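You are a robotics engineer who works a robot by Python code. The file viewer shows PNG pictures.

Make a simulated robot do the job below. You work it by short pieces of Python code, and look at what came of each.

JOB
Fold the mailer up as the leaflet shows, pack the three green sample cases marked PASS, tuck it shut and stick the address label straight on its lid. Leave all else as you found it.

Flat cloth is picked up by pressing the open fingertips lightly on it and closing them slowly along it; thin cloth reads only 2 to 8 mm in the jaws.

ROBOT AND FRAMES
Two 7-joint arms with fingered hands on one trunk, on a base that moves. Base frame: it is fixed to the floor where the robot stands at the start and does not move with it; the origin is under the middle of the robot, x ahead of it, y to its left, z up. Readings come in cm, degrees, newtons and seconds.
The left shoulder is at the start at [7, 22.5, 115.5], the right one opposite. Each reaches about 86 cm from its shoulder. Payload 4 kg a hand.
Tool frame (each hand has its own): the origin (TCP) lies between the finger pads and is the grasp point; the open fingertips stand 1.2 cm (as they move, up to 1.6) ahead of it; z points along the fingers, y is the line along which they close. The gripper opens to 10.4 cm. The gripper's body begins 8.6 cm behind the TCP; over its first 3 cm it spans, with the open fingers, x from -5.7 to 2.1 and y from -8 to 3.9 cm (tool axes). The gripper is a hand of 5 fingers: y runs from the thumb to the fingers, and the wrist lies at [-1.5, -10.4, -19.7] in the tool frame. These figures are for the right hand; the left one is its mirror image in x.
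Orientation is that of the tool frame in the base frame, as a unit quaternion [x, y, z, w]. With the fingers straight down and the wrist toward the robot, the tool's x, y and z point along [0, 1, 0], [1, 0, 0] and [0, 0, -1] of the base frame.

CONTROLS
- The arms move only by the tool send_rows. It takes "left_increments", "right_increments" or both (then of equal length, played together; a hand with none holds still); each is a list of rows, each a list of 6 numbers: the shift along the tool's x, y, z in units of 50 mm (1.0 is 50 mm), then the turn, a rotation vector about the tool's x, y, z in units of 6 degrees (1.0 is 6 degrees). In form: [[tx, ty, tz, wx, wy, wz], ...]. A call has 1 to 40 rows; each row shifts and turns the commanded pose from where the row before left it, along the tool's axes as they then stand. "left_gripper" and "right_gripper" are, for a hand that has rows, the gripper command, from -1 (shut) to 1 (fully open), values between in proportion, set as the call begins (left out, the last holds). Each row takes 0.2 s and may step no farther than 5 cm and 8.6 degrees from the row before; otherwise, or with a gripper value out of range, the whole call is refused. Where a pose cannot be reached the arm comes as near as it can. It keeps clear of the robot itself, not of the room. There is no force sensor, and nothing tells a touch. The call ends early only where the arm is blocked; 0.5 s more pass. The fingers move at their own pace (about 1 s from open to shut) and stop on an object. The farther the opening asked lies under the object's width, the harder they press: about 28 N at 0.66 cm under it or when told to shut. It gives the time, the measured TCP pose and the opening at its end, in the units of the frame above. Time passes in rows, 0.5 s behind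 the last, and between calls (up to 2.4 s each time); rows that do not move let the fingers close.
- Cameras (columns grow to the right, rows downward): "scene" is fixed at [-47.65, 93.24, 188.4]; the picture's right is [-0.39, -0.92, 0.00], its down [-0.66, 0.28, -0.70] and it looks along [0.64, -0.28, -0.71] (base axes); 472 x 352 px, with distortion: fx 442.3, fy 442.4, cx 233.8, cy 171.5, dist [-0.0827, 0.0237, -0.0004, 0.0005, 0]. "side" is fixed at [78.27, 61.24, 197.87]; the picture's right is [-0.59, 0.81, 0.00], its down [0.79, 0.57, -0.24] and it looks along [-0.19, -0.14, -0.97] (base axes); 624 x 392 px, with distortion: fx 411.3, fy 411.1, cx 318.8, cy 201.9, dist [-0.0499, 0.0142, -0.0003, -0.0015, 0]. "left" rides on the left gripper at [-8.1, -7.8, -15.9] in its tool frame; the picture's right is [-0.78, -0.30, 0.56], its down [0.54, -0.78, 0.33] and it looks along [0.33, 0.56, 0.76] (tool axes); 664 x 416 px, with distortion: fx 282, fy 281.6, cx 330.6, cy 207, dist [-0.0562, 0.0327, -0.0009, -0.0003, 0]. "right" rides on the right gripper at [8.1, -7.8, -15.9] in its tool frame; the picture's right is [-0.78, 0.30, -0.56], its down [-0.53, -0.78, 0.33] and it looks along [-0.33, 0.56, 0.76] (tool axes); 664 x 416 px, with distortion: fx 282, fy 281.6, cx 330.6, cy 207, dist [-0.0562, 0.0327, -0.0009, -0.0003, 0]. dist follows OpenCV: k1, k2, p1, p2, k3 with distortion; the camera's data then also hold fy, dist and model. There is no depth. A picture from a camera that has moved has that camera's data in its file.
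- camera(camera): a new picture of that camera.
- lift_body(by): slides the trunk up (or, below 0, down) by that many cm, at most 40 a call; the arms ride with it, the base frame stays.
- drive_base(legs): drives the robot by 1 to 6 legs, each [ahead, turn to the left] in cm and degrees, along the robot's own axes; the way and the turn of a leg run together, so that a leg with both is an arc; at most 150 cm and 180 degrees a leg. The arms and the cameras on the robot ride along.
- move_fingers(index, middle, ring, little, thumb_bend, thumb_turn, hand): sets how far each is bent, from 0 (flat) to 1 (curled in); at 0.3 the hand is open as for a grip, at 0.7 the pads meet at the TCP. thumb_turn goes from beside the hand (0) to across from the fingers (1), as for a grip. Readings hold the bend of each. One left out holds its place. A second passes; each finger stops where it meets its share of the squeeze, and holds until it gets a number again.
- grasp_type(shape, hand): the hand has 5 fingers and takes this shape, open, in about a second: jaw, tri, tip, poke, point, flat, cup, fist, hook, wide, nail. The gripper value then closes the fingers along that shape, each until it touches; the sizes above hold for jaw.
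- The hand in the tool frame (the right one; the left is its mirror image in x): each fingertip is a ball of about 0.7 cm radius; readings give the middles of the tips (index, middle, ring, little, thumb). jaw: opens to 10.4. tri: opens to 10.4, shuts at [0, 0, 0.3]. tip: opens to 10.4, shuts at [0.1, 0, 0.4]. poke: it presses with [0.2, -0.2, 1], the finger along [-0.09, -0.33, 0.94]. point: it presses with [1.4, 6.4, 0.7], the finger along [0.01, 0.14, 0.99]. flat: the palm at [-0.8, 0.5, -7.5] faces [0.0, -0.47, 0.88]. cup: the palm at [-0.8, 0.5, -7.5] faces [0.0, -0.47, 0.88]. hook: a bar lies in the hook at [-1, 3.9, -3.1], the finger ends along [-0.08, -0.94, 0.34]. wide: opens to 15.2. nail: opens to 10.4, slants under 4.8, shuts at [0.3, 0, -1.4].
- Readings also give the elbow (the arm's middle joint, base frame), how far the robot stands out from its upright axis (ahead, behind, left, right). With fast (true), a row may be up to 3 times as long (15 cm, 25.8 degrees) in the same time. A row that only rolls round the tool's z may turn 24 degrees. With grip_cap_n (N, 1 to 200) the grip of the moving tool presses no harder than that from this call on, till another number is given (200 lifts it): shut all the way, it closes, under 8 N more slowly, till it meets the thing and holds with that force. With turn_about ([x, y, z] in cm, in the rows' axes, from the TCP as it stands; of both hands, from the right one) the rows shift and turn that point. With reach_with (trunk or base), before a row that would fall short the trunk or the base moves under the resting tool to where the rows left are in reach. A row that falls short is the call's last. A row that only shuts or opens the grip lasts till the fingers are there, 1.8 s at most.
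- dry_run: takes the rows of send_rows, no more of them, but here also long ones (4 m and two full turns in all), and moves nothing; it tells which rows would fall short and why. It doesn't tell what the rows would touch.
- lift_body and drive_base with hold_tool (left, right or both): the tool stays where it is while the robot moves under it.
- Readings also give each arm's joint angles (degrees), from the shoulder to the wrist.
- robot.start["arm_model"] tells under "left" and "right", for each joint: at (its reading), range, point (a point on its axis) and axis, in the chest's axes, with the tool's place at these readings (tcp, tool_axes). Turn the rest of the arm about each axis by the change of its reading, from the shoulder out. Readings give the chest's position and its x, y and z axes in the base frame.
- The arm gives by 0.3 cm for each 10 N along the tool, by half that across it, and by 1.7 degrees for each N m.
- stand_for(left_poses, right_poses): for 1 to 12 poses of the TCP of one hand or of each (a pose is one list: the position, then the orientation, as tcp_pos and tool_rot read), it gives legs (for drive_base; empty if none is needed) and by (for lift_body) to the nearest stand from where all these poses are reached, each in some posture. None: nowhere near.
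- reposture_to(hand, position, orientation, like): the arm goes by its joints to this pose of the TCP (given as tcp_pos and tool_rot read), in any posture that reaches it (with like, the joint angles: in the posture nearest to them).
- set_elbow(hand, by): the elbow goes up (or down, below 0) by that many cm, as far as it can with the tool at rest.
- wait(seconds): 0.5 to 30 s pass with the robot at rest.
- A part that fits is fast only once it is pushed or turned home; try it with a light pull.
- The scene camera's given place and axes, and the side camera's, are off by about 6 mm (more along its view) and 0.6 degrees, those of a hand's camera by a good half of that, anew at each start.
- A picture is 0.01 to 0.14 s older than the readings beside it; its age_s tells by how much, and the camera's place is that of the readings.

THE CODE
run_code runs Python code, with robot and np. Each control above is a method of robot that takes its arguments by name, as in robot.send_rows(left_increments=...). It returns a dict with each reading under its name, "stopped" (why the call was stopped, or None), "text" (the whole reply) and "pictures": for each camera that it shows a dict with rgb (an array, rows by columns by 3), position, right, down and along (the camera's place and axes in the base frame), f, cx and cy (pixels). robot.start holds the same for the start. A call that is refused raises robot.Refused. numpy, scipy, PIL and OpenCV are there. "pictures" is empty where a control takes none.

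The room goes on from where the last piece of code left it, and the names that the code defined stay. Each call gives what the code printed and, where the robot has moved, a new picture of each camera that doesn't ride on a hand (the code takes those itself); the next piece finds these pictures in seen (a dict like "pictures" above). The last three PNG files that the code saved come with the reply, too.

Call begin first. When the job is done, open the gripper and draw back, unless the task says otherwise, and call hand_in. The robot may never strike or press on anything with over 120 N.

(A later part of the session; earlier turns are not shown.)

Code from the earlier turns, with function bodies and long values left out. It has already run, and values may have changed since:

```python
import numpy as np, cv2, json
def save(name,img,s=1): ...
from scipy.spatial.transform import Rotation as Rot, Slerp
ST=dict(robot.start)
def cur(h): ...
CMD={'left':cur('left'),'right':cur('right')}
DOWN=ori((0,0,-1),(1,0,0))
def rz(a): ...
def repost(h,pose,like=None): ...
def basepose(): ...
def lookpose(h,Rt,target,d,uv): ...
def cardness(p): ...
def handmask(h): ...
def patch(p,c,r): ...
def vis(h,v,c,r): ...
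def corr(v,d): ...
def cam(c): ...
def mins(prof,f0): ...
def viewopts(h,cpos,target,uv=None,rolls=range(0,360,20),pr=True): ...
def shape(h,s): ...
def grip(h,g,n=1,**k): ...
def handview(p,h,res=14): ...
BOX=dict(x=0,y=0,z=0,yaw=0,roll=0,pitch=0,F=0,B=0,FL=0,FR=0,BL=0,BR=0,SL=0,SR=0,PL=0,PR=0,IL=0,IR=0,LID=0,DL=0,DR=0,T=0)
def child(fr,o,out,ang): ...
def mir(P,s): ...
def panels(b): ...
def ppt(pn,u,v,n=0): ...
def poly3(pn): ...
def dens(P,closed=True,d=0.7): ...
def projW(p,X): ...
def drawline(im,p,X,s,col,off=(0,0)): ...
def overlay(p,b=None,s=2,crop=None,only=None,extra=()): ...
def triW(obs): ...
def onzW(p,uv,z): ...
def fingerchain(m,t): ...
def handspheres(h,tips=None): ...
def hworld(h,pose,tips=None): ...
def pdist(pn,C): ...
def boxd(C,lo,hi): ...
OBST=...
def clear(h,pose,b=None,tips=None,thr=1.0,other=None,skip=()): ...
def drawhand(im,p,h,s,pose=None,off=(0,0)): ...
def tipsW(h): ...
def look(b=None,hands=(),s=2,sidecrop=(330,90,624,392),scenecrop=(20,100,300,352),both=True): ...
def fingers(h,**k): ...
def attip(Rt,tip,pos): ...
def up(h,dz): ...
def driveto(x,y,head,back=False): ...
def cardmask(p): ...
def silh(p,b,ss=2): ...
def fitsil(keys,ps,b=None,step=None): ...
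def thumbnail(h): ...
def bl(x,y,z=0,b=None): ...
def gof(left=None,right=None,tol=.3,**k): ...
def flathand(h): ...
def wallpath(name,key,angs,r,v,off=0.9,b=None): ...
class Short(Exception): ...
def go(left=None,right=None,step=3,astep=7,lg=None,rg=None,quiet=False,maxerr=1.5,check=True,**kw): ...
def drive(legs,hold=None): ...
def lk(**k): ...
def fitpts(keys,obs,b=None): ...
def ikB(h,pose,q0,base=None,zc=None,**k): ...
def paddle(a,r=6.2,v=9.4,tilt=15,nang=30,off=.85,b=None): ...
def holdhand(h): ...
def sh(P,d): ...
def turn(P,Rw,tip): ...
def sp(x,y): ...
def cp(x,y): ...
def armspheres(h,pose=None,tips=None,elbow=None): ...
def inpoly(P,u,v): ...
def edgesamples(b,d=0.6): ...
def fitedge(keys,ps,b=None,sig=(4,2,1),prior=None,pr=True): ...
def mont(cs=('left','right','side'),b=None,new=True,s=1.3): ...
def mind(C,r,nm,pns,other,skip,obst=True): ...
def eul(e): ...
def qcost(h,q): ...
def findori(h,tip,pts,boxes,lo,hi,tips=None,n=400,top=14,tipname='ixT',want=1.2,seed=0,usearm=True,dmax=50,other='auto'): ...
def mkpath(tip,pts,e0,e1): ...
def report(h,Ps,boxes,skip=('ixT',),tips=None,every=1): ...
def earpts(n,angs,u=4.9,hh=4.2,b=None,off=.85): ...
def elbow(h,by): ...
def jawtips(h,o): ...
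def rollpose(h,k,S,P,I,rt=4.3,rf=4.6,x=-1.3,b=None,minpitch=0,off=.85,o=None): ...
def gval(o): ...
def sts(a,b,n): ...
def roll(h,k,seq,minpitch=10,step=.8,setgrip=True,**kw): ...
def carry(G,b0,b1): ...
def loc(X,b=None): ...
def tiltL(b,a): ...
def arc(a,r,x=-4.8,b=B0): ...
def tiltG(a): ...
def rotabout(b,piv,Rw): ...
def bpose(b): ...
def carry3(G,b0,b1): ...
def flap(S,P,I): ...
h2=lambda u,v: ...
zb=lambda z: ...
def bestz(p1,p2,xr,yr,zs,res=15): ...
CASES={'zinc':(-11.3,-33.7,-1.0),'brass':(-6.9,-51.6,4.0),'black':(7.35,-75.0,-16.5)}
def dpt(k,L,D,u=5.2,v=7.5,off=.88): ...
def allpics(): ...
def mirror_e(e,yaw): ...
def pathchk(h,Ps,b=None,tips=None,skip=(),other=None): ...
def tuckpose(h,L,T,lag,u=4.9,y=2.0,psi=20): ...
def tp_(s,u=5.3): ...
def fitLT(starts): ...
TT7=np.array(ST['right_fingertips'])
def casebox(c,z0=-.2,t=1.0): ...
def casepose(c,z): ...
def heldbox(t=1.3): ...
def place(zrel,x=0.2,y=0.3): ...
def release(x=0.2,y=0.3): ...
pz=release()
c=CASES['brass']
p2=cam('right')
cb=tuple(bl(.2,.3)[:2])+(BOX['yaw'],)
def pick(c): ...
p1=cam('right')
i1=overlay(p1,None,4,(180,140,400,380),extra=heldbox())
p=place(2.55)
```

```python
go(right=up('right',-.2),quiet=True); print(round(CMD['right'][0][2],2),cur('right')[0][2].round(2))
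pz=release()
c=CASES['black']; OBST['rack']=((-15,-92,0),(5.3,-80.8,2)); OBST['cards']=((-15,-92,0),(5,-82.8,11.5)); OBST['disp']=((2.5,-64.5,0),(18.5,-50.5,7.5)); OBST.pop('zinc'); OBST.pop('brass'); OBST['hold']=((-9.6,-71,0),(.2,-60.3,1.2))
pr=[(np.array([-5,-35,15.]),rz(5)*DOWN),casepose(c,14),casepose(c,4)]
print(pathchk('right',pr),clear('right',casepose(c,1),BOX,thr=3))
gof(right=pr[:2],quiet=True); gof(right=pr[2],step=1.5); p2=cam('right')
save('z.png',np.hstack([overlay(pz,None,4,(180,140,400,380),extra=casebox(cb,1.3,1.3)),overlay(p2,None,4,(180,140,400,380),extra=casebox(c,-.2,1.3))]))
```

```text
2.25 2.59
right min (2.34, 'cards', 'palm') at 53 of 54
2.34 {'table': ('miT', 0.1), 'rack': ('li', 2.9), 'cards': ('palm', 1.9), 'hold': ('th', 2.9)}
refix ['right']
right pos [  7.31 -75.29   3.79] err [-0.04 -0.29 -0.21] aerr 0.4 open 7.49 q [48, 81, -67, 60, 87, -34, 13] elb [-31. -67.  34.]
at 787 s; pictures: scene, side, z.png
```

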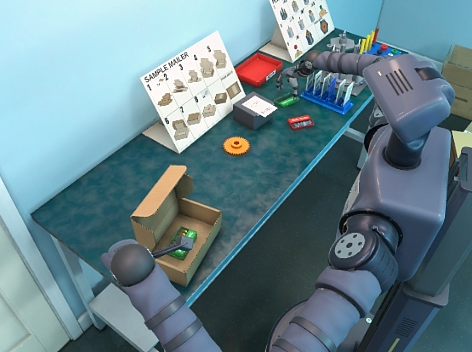

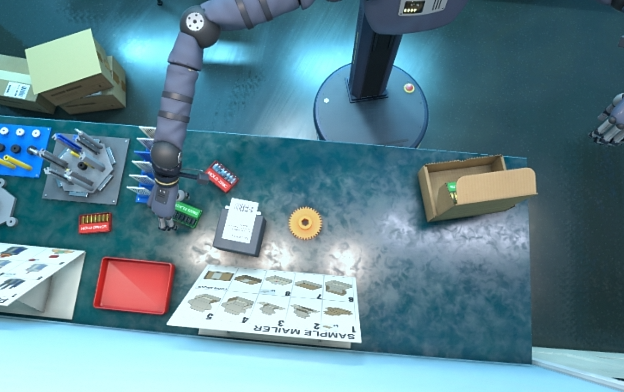

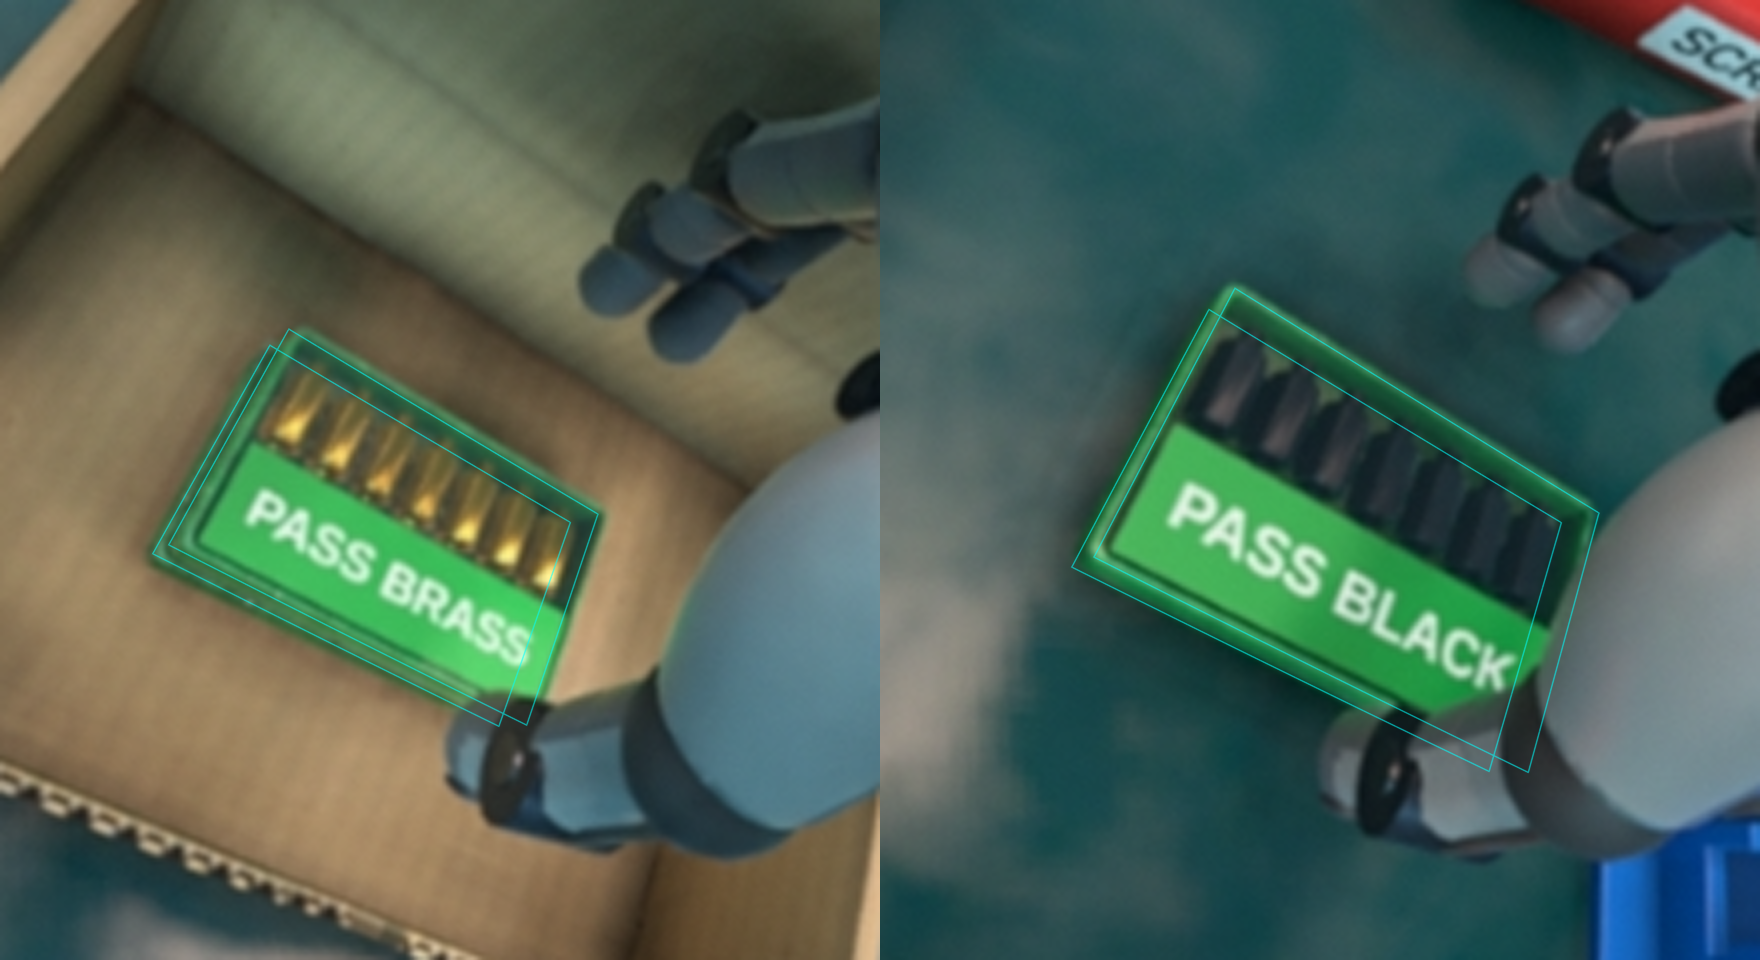

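```python
pick((7.4,-74.9,-16.5)); p1=cam('right'); i1=overlay(p1,None,4,(180,140,400,380),extra=heldbox())
go(right=[up('right',2.5),(np.array([-6,-35,15.]),rz(5)*DOWN)],quiet=True,step=2.5)
p=place(4.0,y=0.15)
save('z.png',np.hstack([i1,overlay(p,None,4,(180,140,400,380),extra=heldbox())]))
```

```text
right pos [  7.33 -74.98   1.2 ] err [-0.09 -0.18 -0.01] aerr 0.4 open 7.49 q [45, 79, -68, 58, 87, -31, 13] elb [-31. -67.  33.]
[[11.78, -75.42, 0.79], [11.37, -77.07, 0.76], [2.97, -73.69, 0.93]]
opening 4.95 [  7.36 -74.99   1.16]
opening 4.92
right min (1.85, 'LID', 'mi') at 34 of 35
refix ['right']
right pos [-6.28  5.55  7.04] err [ 0.02 -0.15  0.04] aerr 0.5 open 4.88 q [68, 3, -83, 86, 31, -88, 81] elb [-16. -29.  26.]
opening 4.88
[ 0.01 -0.12  0.12]
4.25 4.32 4.88
3.9 4.08 4.88
at 808 s; pictures: scene, side, z.png
```

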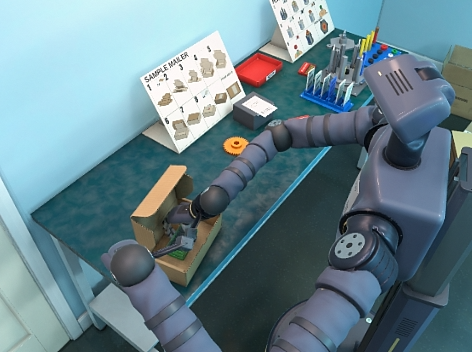

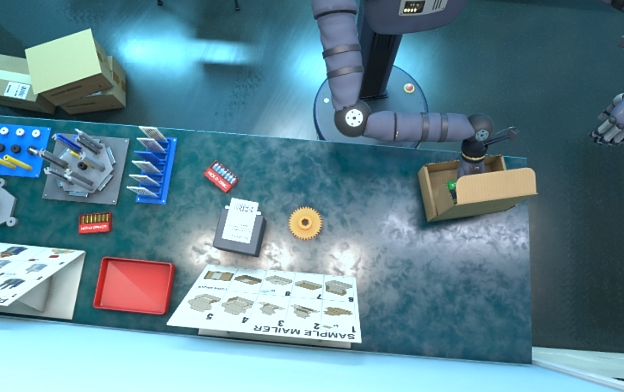

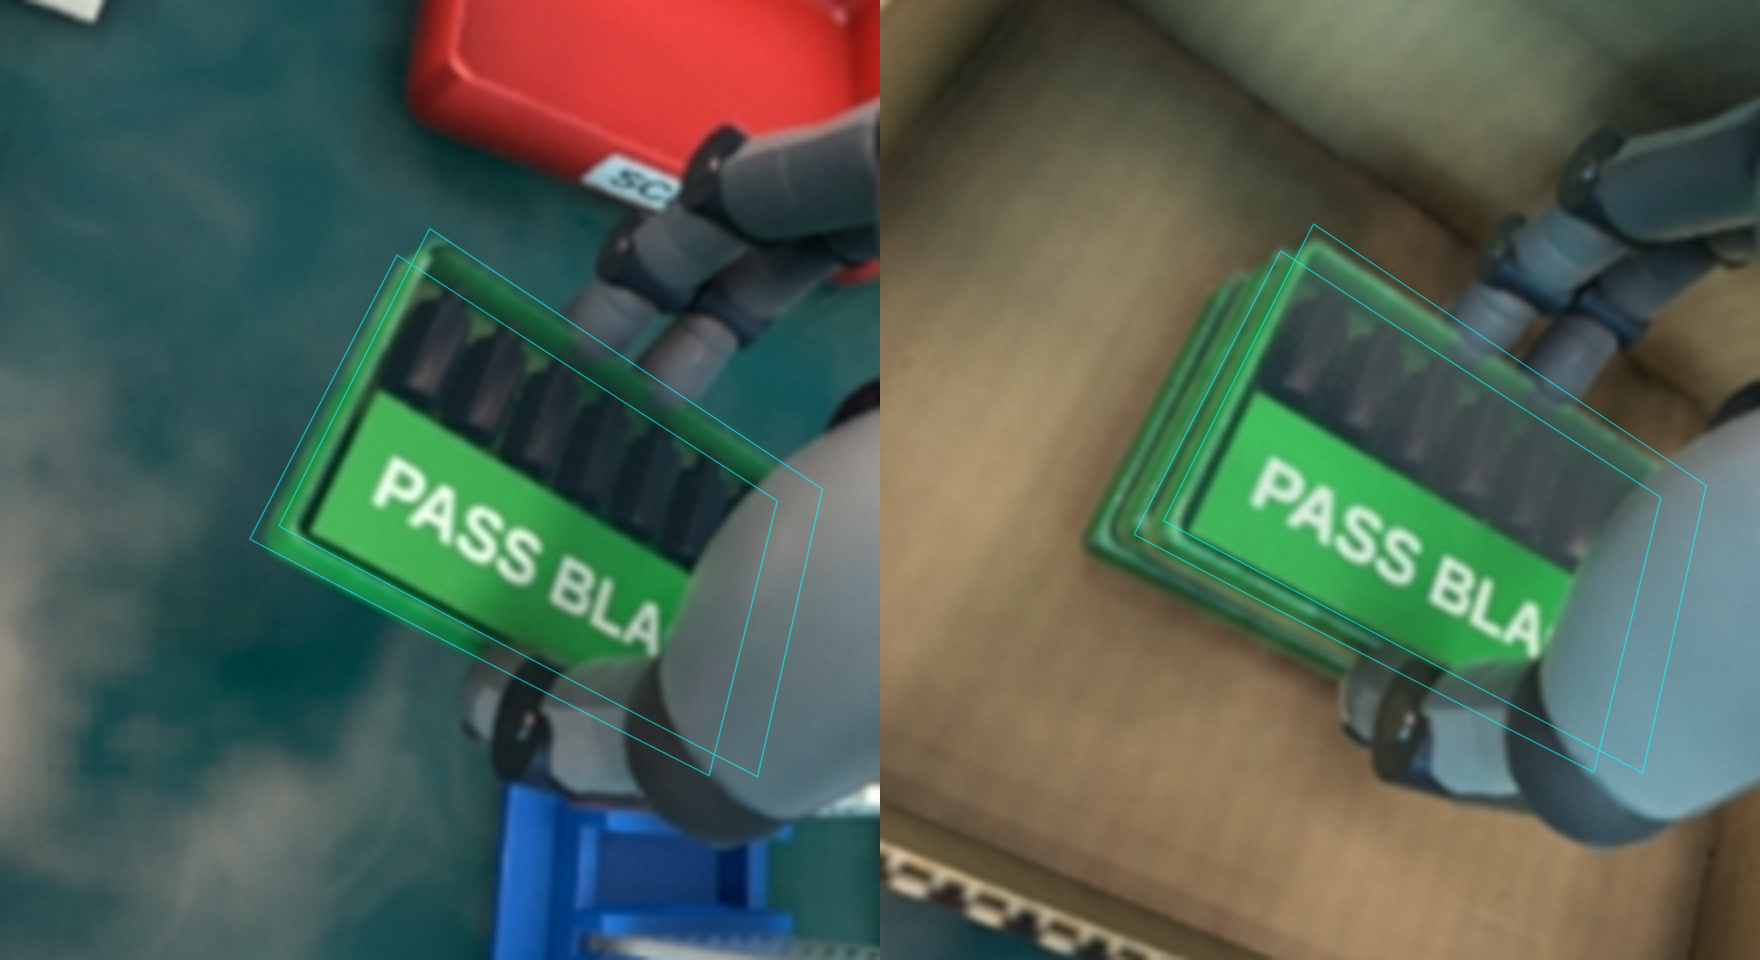

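```python
go(right=up('right',-.1),quiet=True); print(round(CMD['right'][0][2],2),cur('right')[0][2].round(2))
pz=release(y=.15); grip('right',gval(7.4),1,grip_cap_n=200)
save('z.png',overlay(pz,None,2))
ps=allpics(); BOX.update(fitedge(['x','y','yaw','LID','T','DL','DR','F','B','SL','SR'],ps+[pz],sig=(1.5,1))); mont(['left','right','side','scene'],new=False)
```

```text
3.8 4.06
{'x': -6.35, 'y': 5.51, 'yaw': 13.25, 'LID': 7.12, 'T': 67.44, 'DL': 85.62, 'DR': 87.06, 'F': 86.94, 'B': 84.64, 'SL': 88.5, 'SR': 90.56}
at 815 s; pictures: scene, side, z.png, m.png
```

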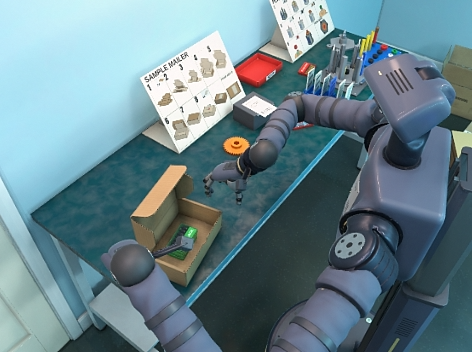

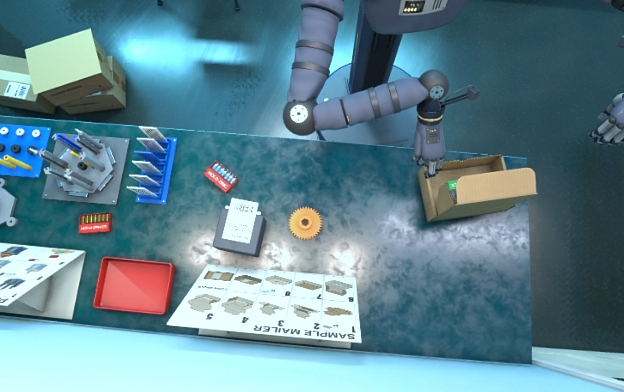

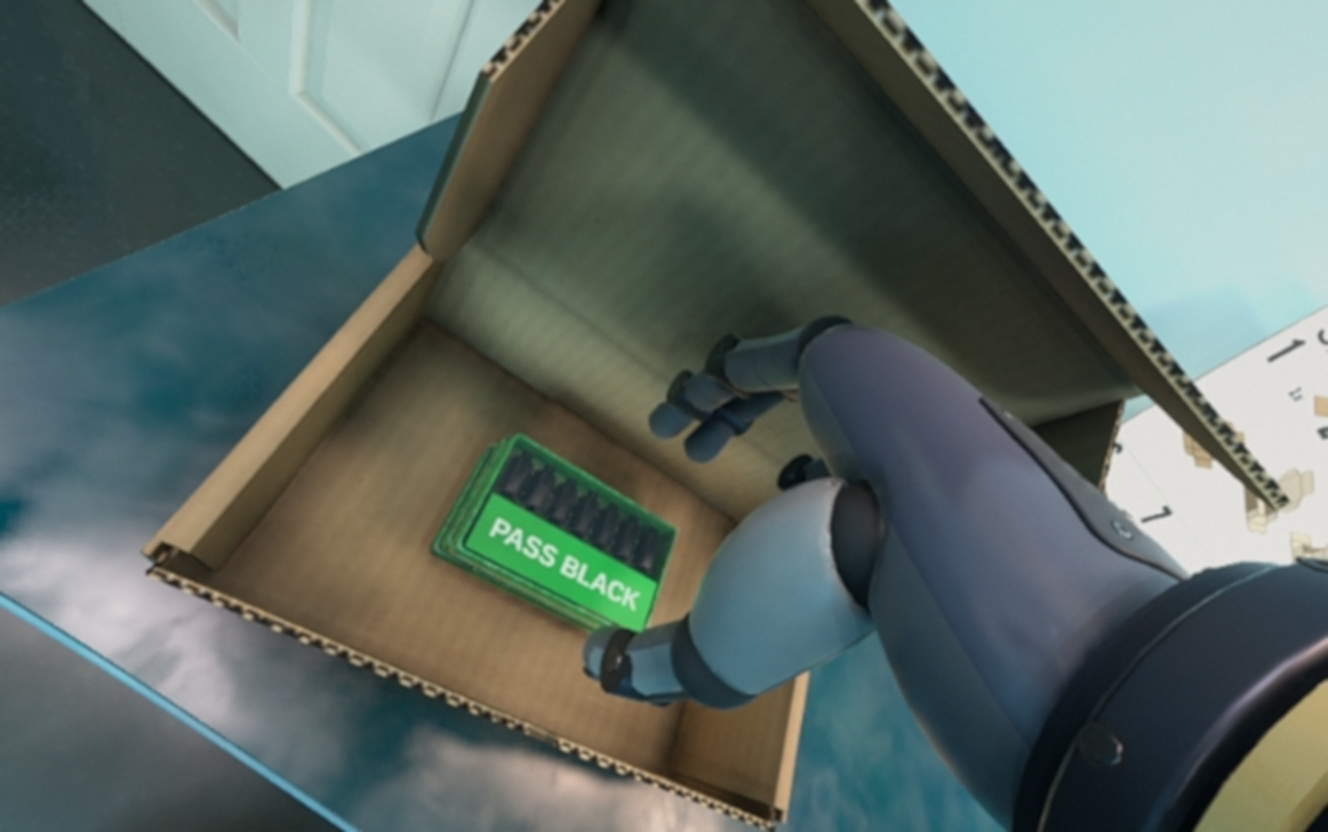

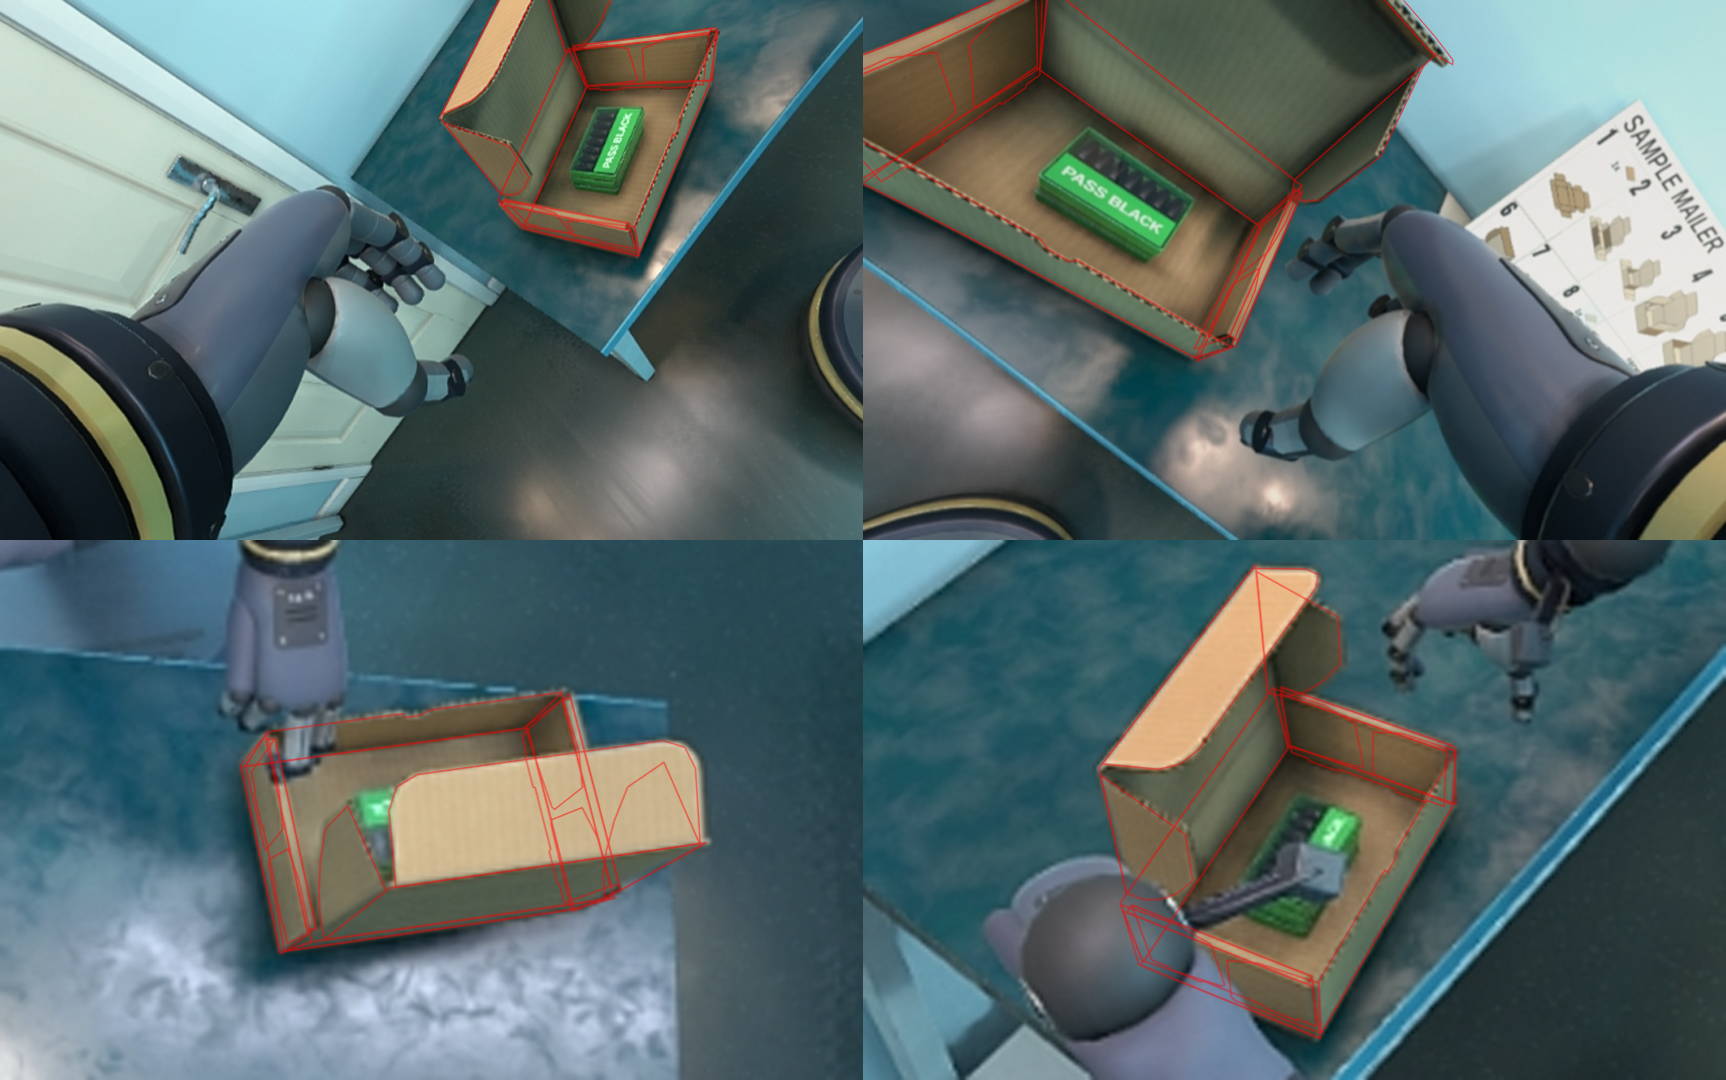

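```python
ex=rz(BOX['yaw']).apply([1,0,0]); inw=rz(BOX['yaw']).apply([0,1,0])
def lidb(lam,T): return dict(BOX,LID=lam+90-BOX['B'],T=T)
def tritips(o): 
    t=TT7.copy(); t[0,1]=t[1,1]=o/2+.7; t[4,1]=-o/2-.8; t[4,2]=.28; return t
def closepose(lam,T,pitch,o,u=4.2,y=2.5,hy=12):
    b=lidb(lam,T); pn=panels(b)['T']; p=ppt(pn,u,y*np.sign(pn[0][2]@inw),-.93)
    Rt=Rot.from_rotvec(-inw*np.radians(90-pitch))*rz(BOX['yaw']+hy)*DOWN
    return attip(Rt,tritips(o)[4],p),b
LB=(bl(10.4,6,1.2),rz(BOX['yaw']-85)*DOWN); qL,e,el=ikB('left',LB,[60,50,-60,80,100,-70,-30],w=1e-3); AL=armspheres('left',LB,jawtips('left',7.5),el); print(qL.round(),e,loc(el))
q=np.array([60,10,-70,90,40,-85,60.])
seqC=[(2,67,72),(15,72,76),(30,76,82),(45,82,82),(55,92,74),(61,100,68),(65,100,64),(68,100,61)]
for s in seqC:
    P,b=closepose(*s,o=5.6); q,e,el=ikB('right',P,q,w=1e-3); pn=panels(b)
    print(s,loc(P[0]).round(1),q.round(),round(e,2),'tip',loc(ppt(pn['T'],6.8,0)).round(1)[[0,2]],clear('right',P,b,tritips(5.6),thr=1.5,other=AL),'L',mind(*AL,{k:v for k,v in pn.items()},None,(),obst=False))
```

```text
[ 66.  20. -63.  39.  98. -73. -79.] 0.0006734199621093824 [-19.16  22.33  25.67]
(2, 67, 72) [ 7.2  3.3 25.3] [ 79.  -1. -71.  83.  25. -86.  61.] 0.0 tip [ 1.2 24. ] {'T': ('thT', 0.2)} L (-0.58, 'LID', 'palm')
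(15, 72, 76) [ 3.5  3.3 23.3] [ 77.  -1. -71.  89.  27. -91.  64.] 0.0 tip [-2.5 21.4] {'T': ('thT', 0.2)} L (-0.06, 'B', 'th')
(30, 76, 82) [-0.   3.3 20.1] [ 73.  -0. -71.  92.  29. -95.  66.] 0.0 tip [-5.7 17.8] {'T': ('thT', 0.2)} L (-0.06, 'B', 'th')
(45, 82, 82) [-2.6  3.3 16.3] [ 69.   1. -75.  97.  26. -95.  70.] 0.0 tip [-7.6 13.3] {'LID': ('ixT', 0.6), 'T': ('thT', 0.2)} L (-0.06, 'B', 'th')
(55, 92, 74) [-3.5  3.3 13.7] [ 66.   2. -82. 101.  15. -94.  76.] 0.0 tip [-7.5  9.7] {'LID': ('ixT', 0.2), 'T': ('thT', 0.2)} L (-0.06, 'B', 'th')
(61, 100, 68) [-3.7  3.3 12.1] [ 65.   2. -87. 102.   7. -94.  79.] 0.0 tip [-6.8  7.7] {'LID': ('ixT', 0.2), 'T': ('thT', 0.2)} L (-0.06, 'B', 'th')
(65, 100, 64) [-4.   3.3 11.2] [ 64.   2. -91. 102.   1. -94.  82.] 0.0 tip [-6.8  6.7] {'LID': ('ixT', 0.2), 'T': ('thT', 0.2)} L (-0.06, 'B', 'th')
(68, 100, 61) [-4.2  3.3 10.6] [ 63.   2. -93. 102.  -3. -94.  84.] 0.0 tip [-6.7  5.9] {'F': ('thT', 0.8), 'LID': ('ixT', 0.2), 'T': ('thT', 0.2)} L (-0.06, 'B', 'th')
at 815 s; pictures: none, as the robot has not moved
```

```python
go(right=(bl(-9,-12,31),rz(BOX['yaw']+12)*DOWN),quiet=True,rg=gval(5.6))
drive([[6,0]])
C0=closepose(2,67,72,5.6)[0]
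pr=[sh(C0,(0,0,5)),sh(C0,(0,0,1.2))]; c=pathchk('right',pr)
if c>.8:
    gof(right=pr)
    gof(left=(bl(-2,26,14),rz(BOX['yaw']-50)*DOWN),lg=gval(7.5))
    ps=allpics(); BOX.update(fitedge(['x','y','yaw','LID','T'],ps,sig=(1.5,1))); mont(['left','right','side','scene'],new=False)
print(np.array(ST['right_fingertips']))
```

```text
stopped None base W [-51.7 -15.2  14.4]
right min (1.31, 'T', 'thT') at 15 of 16
right pos [-0.04 10.48 26.44] err [ 0.06  0.15 -0.05] aerr 0.1 open 5.6 q [94, 3, -85, 95, 40, -88, 79] elb [ -7. -27.  40.]
left pos [-14.35  30.49  13.84] err [-0.09  0.13 -0.16] aerr 0.3 open 7.41 q [26, 75, -24, 107, 97, -65, -32] elb [-53.  40.  30.]
{'x': -6.29, 'y': 5.55, 'yaw': 12.8, 'LID': 7.12, 'T': 65.75}
[[ 0.88  3.53  0.45]
 [-0.9   3.5   0.36]
 [-2.56 -0.68 -5.5 ]
 [-3.57 -0.8  -6.13]
 [-0.01 -3.54  0.31]]
at 822 s; pictures: scene, side, m.png
```

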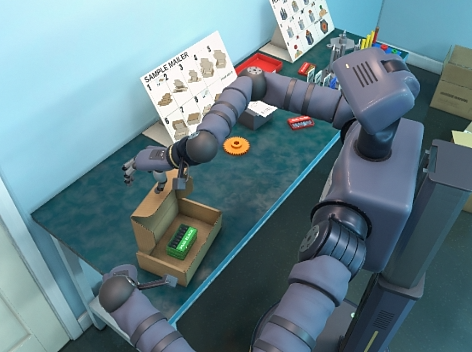

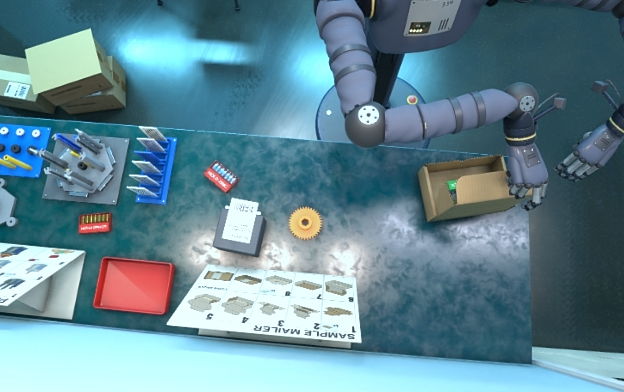

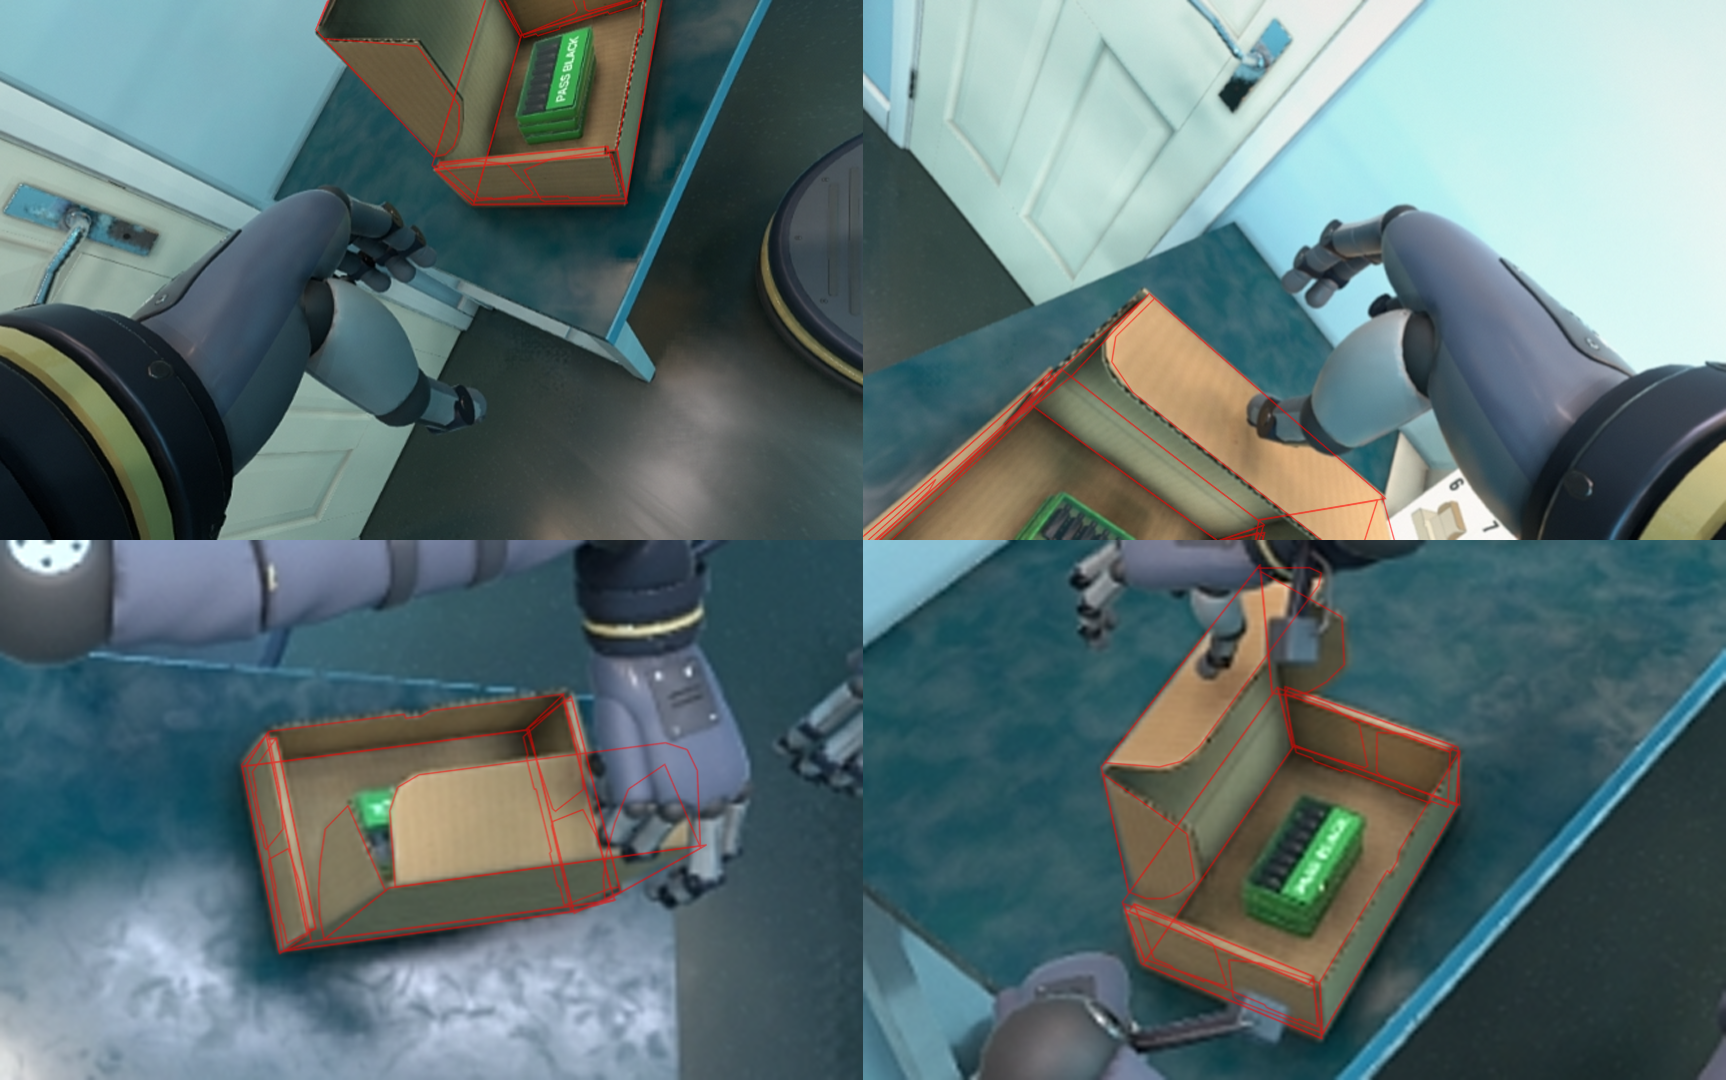

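```python
def cl(seq,o=5.6,step=.6,**k):
    go(right=[closepose(*s,o=o,**k)[0] for s in seq],step=step,astep=3,quiet=True); print(seq[-1],'err',(cur('right')[0]-CMD['right'][0]).round(2))
    BOX.update(lidb(*seq[-1][:2]))
def chk(keys=('x','y','yaw','LID','T','DL','DR')):
    global ps
    ps=allpics(); BOX.update(fitedge(['LID','T'],ps,sig=(3,1.5),pr=False)); BOX.update(fitedge(list(keys),ps,sig=(1.5,1))); print('lambda',BOX['LID']-90+BOX['B']); mont(['left','right','side','scene'],new=False)
cl([(2,72,72),(10,75,74),(20,77,78),(30,79,82)]); chk()
```

```text
(30, 79, 82) err [-0.08 -0.02  0.09]
{'x': -6.35, 'y': 5.68, 'yaw': 13.55, 'LID': 29.73, 'T': 83.88, 'DL': 91.43, 'DR': 86.12}
lambda 24.370000000000005
at 827 s; pictures: scene, side, m.png
```

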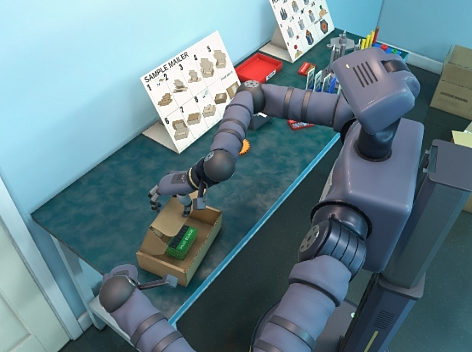

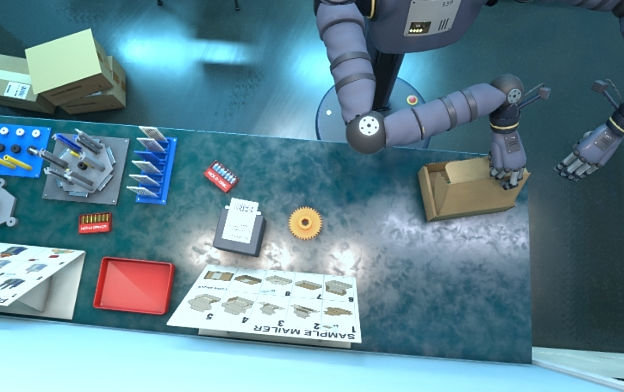

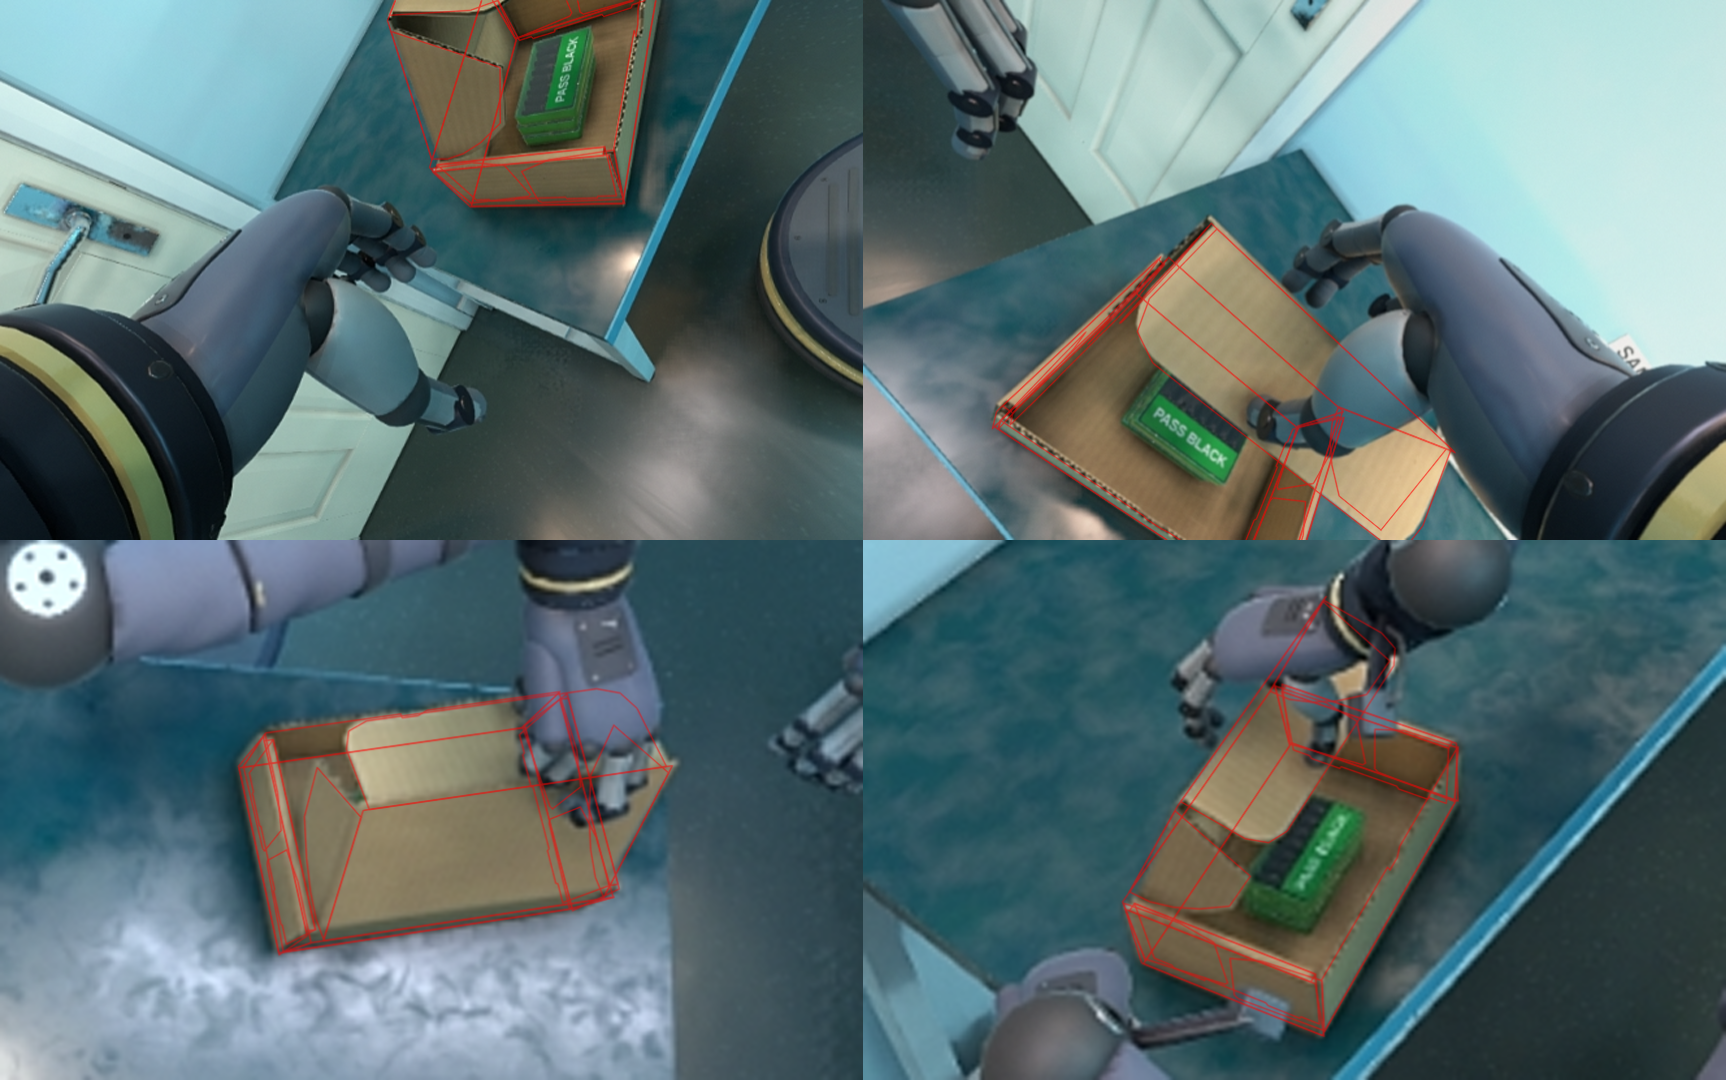

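```python
def onpanel(h,n,b=None):
    pn=panels(BOX if b is None else b)[n]; return ((tipsW(h)-pn[0][0])@np.array(pn[0][1:]).T).round(2)
print(onpanel('right','T')[4],onpanel('right','LID')[:2])
save('z.png',np.vstack([np.hstack([overlay(ps[0],None,7,(300,40,430,160)),overlay(ps[2],None,14,(410,170,475,230))]),np.hstack([overlay(ps[1],None,7,(180,150,310,270)),overlay(ps[3],None,14,(125,215,190,275))])]))
```

```text
[ 5.75  2.33 -0.74] [[13.64  4.66 -1.01]
 [13.65  2.91 -1.34]]
at 827 s; pictures: z.png
```

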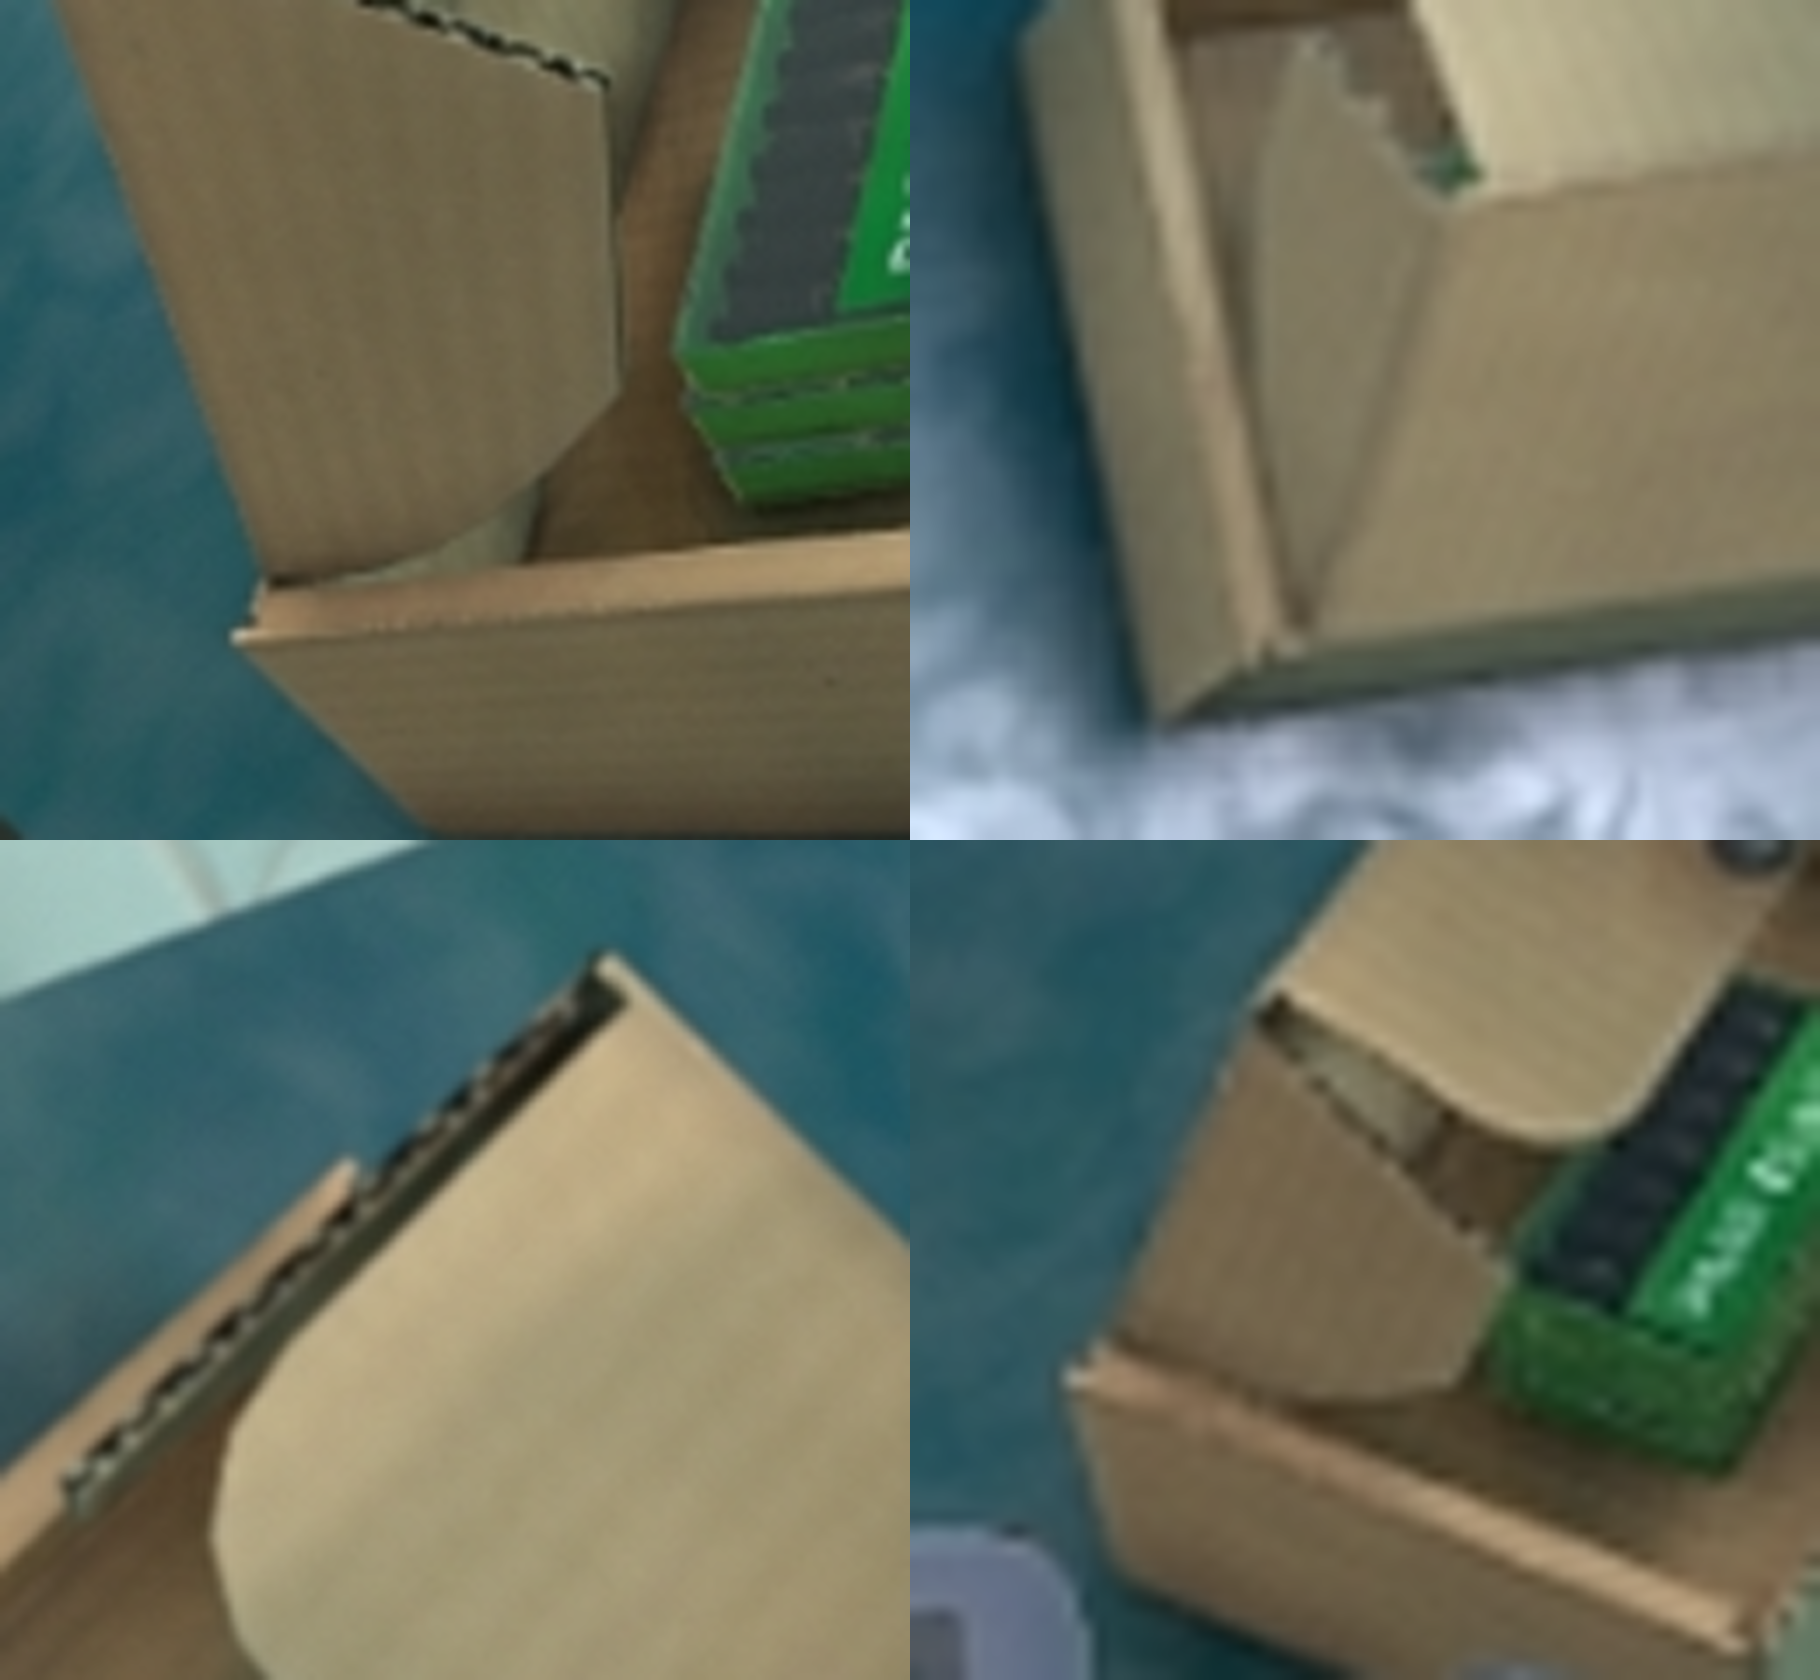

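```python
def closepose2(lam,T,u,o=5.6,hy=5,y=2.5):
    best=None
    for pitch in np.arange(40,110,.5):
        P,b=closepose(lam,T,pitch,o,u=u,hy=hy,y=y); pn=panels(b)['LID']; t=P[0]+P[1].apply(tritips(o)[0]); d=(t-pn[0][0])@pn[0][3]
        if best is None or abs(d+.85)<best[0]: best=(abs(d+.85),P,b,pitch,(t-pn[0][0])@pn[0][1])
    return best[1:]
def cl2(seq,step=.6,**k):
    o=[closepose2(*s,**k) for s in seq]; print([(round(x[2]),round(x[3],1)) for x in o])
    go(right=[x[0] for x in o],step=step,astep=3,quiet=True); print(seq[-1],'err',(cur('right')[0]-CMD['right'][0]).round(2),ST['right_joint angles']); BOX.update(lidb(*seq[-1][:2]))
print([(lambda x:(round(x[2]),round(x[3],1)))(closepose2(*s)) for s in[(28,84,5.6),(35,84,5.3),(45,85,4.8),(55,92,4.3),(61,100,4.2),(66,100,4.2)]])
cl2([(28,84,5.6),(35,84,5.3),(45,85,4.8)]); chk(); print(onpanel('right','T')[4],onpanel('right','LID')[:2])
```

```text
[(86, np.float64(12.9)), (84, np.float64(12.3)), (82, np.float64(11.5)), (76, np.float64(10.5)), (70, np.float64(9.8)), (66, np.float64(9.8))]
[(86, np.float64(12.9)), (84, np.float64(12.3)), (82, np.float64(11.5))]
(45, 85, 4.8) err [-0.1   0.13  0.2 ] [82.9, -0.4, -90.6, 105.9, 38.1, -100.5, 97.3]
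{'x': -6.39, 'y': 5.59, 'yaw': 13.0, 'LID': 48.3, 'T': 84.25, 'DL': 94.06, 'DR': 84.62}
lambda 42.94
[ 5.18  2.64 -0.7 ] [[11.74  4.24 -0.29]
 [11.79  2.41 -0.44]]
at 829 s; pictures: scene, side, m.png
```

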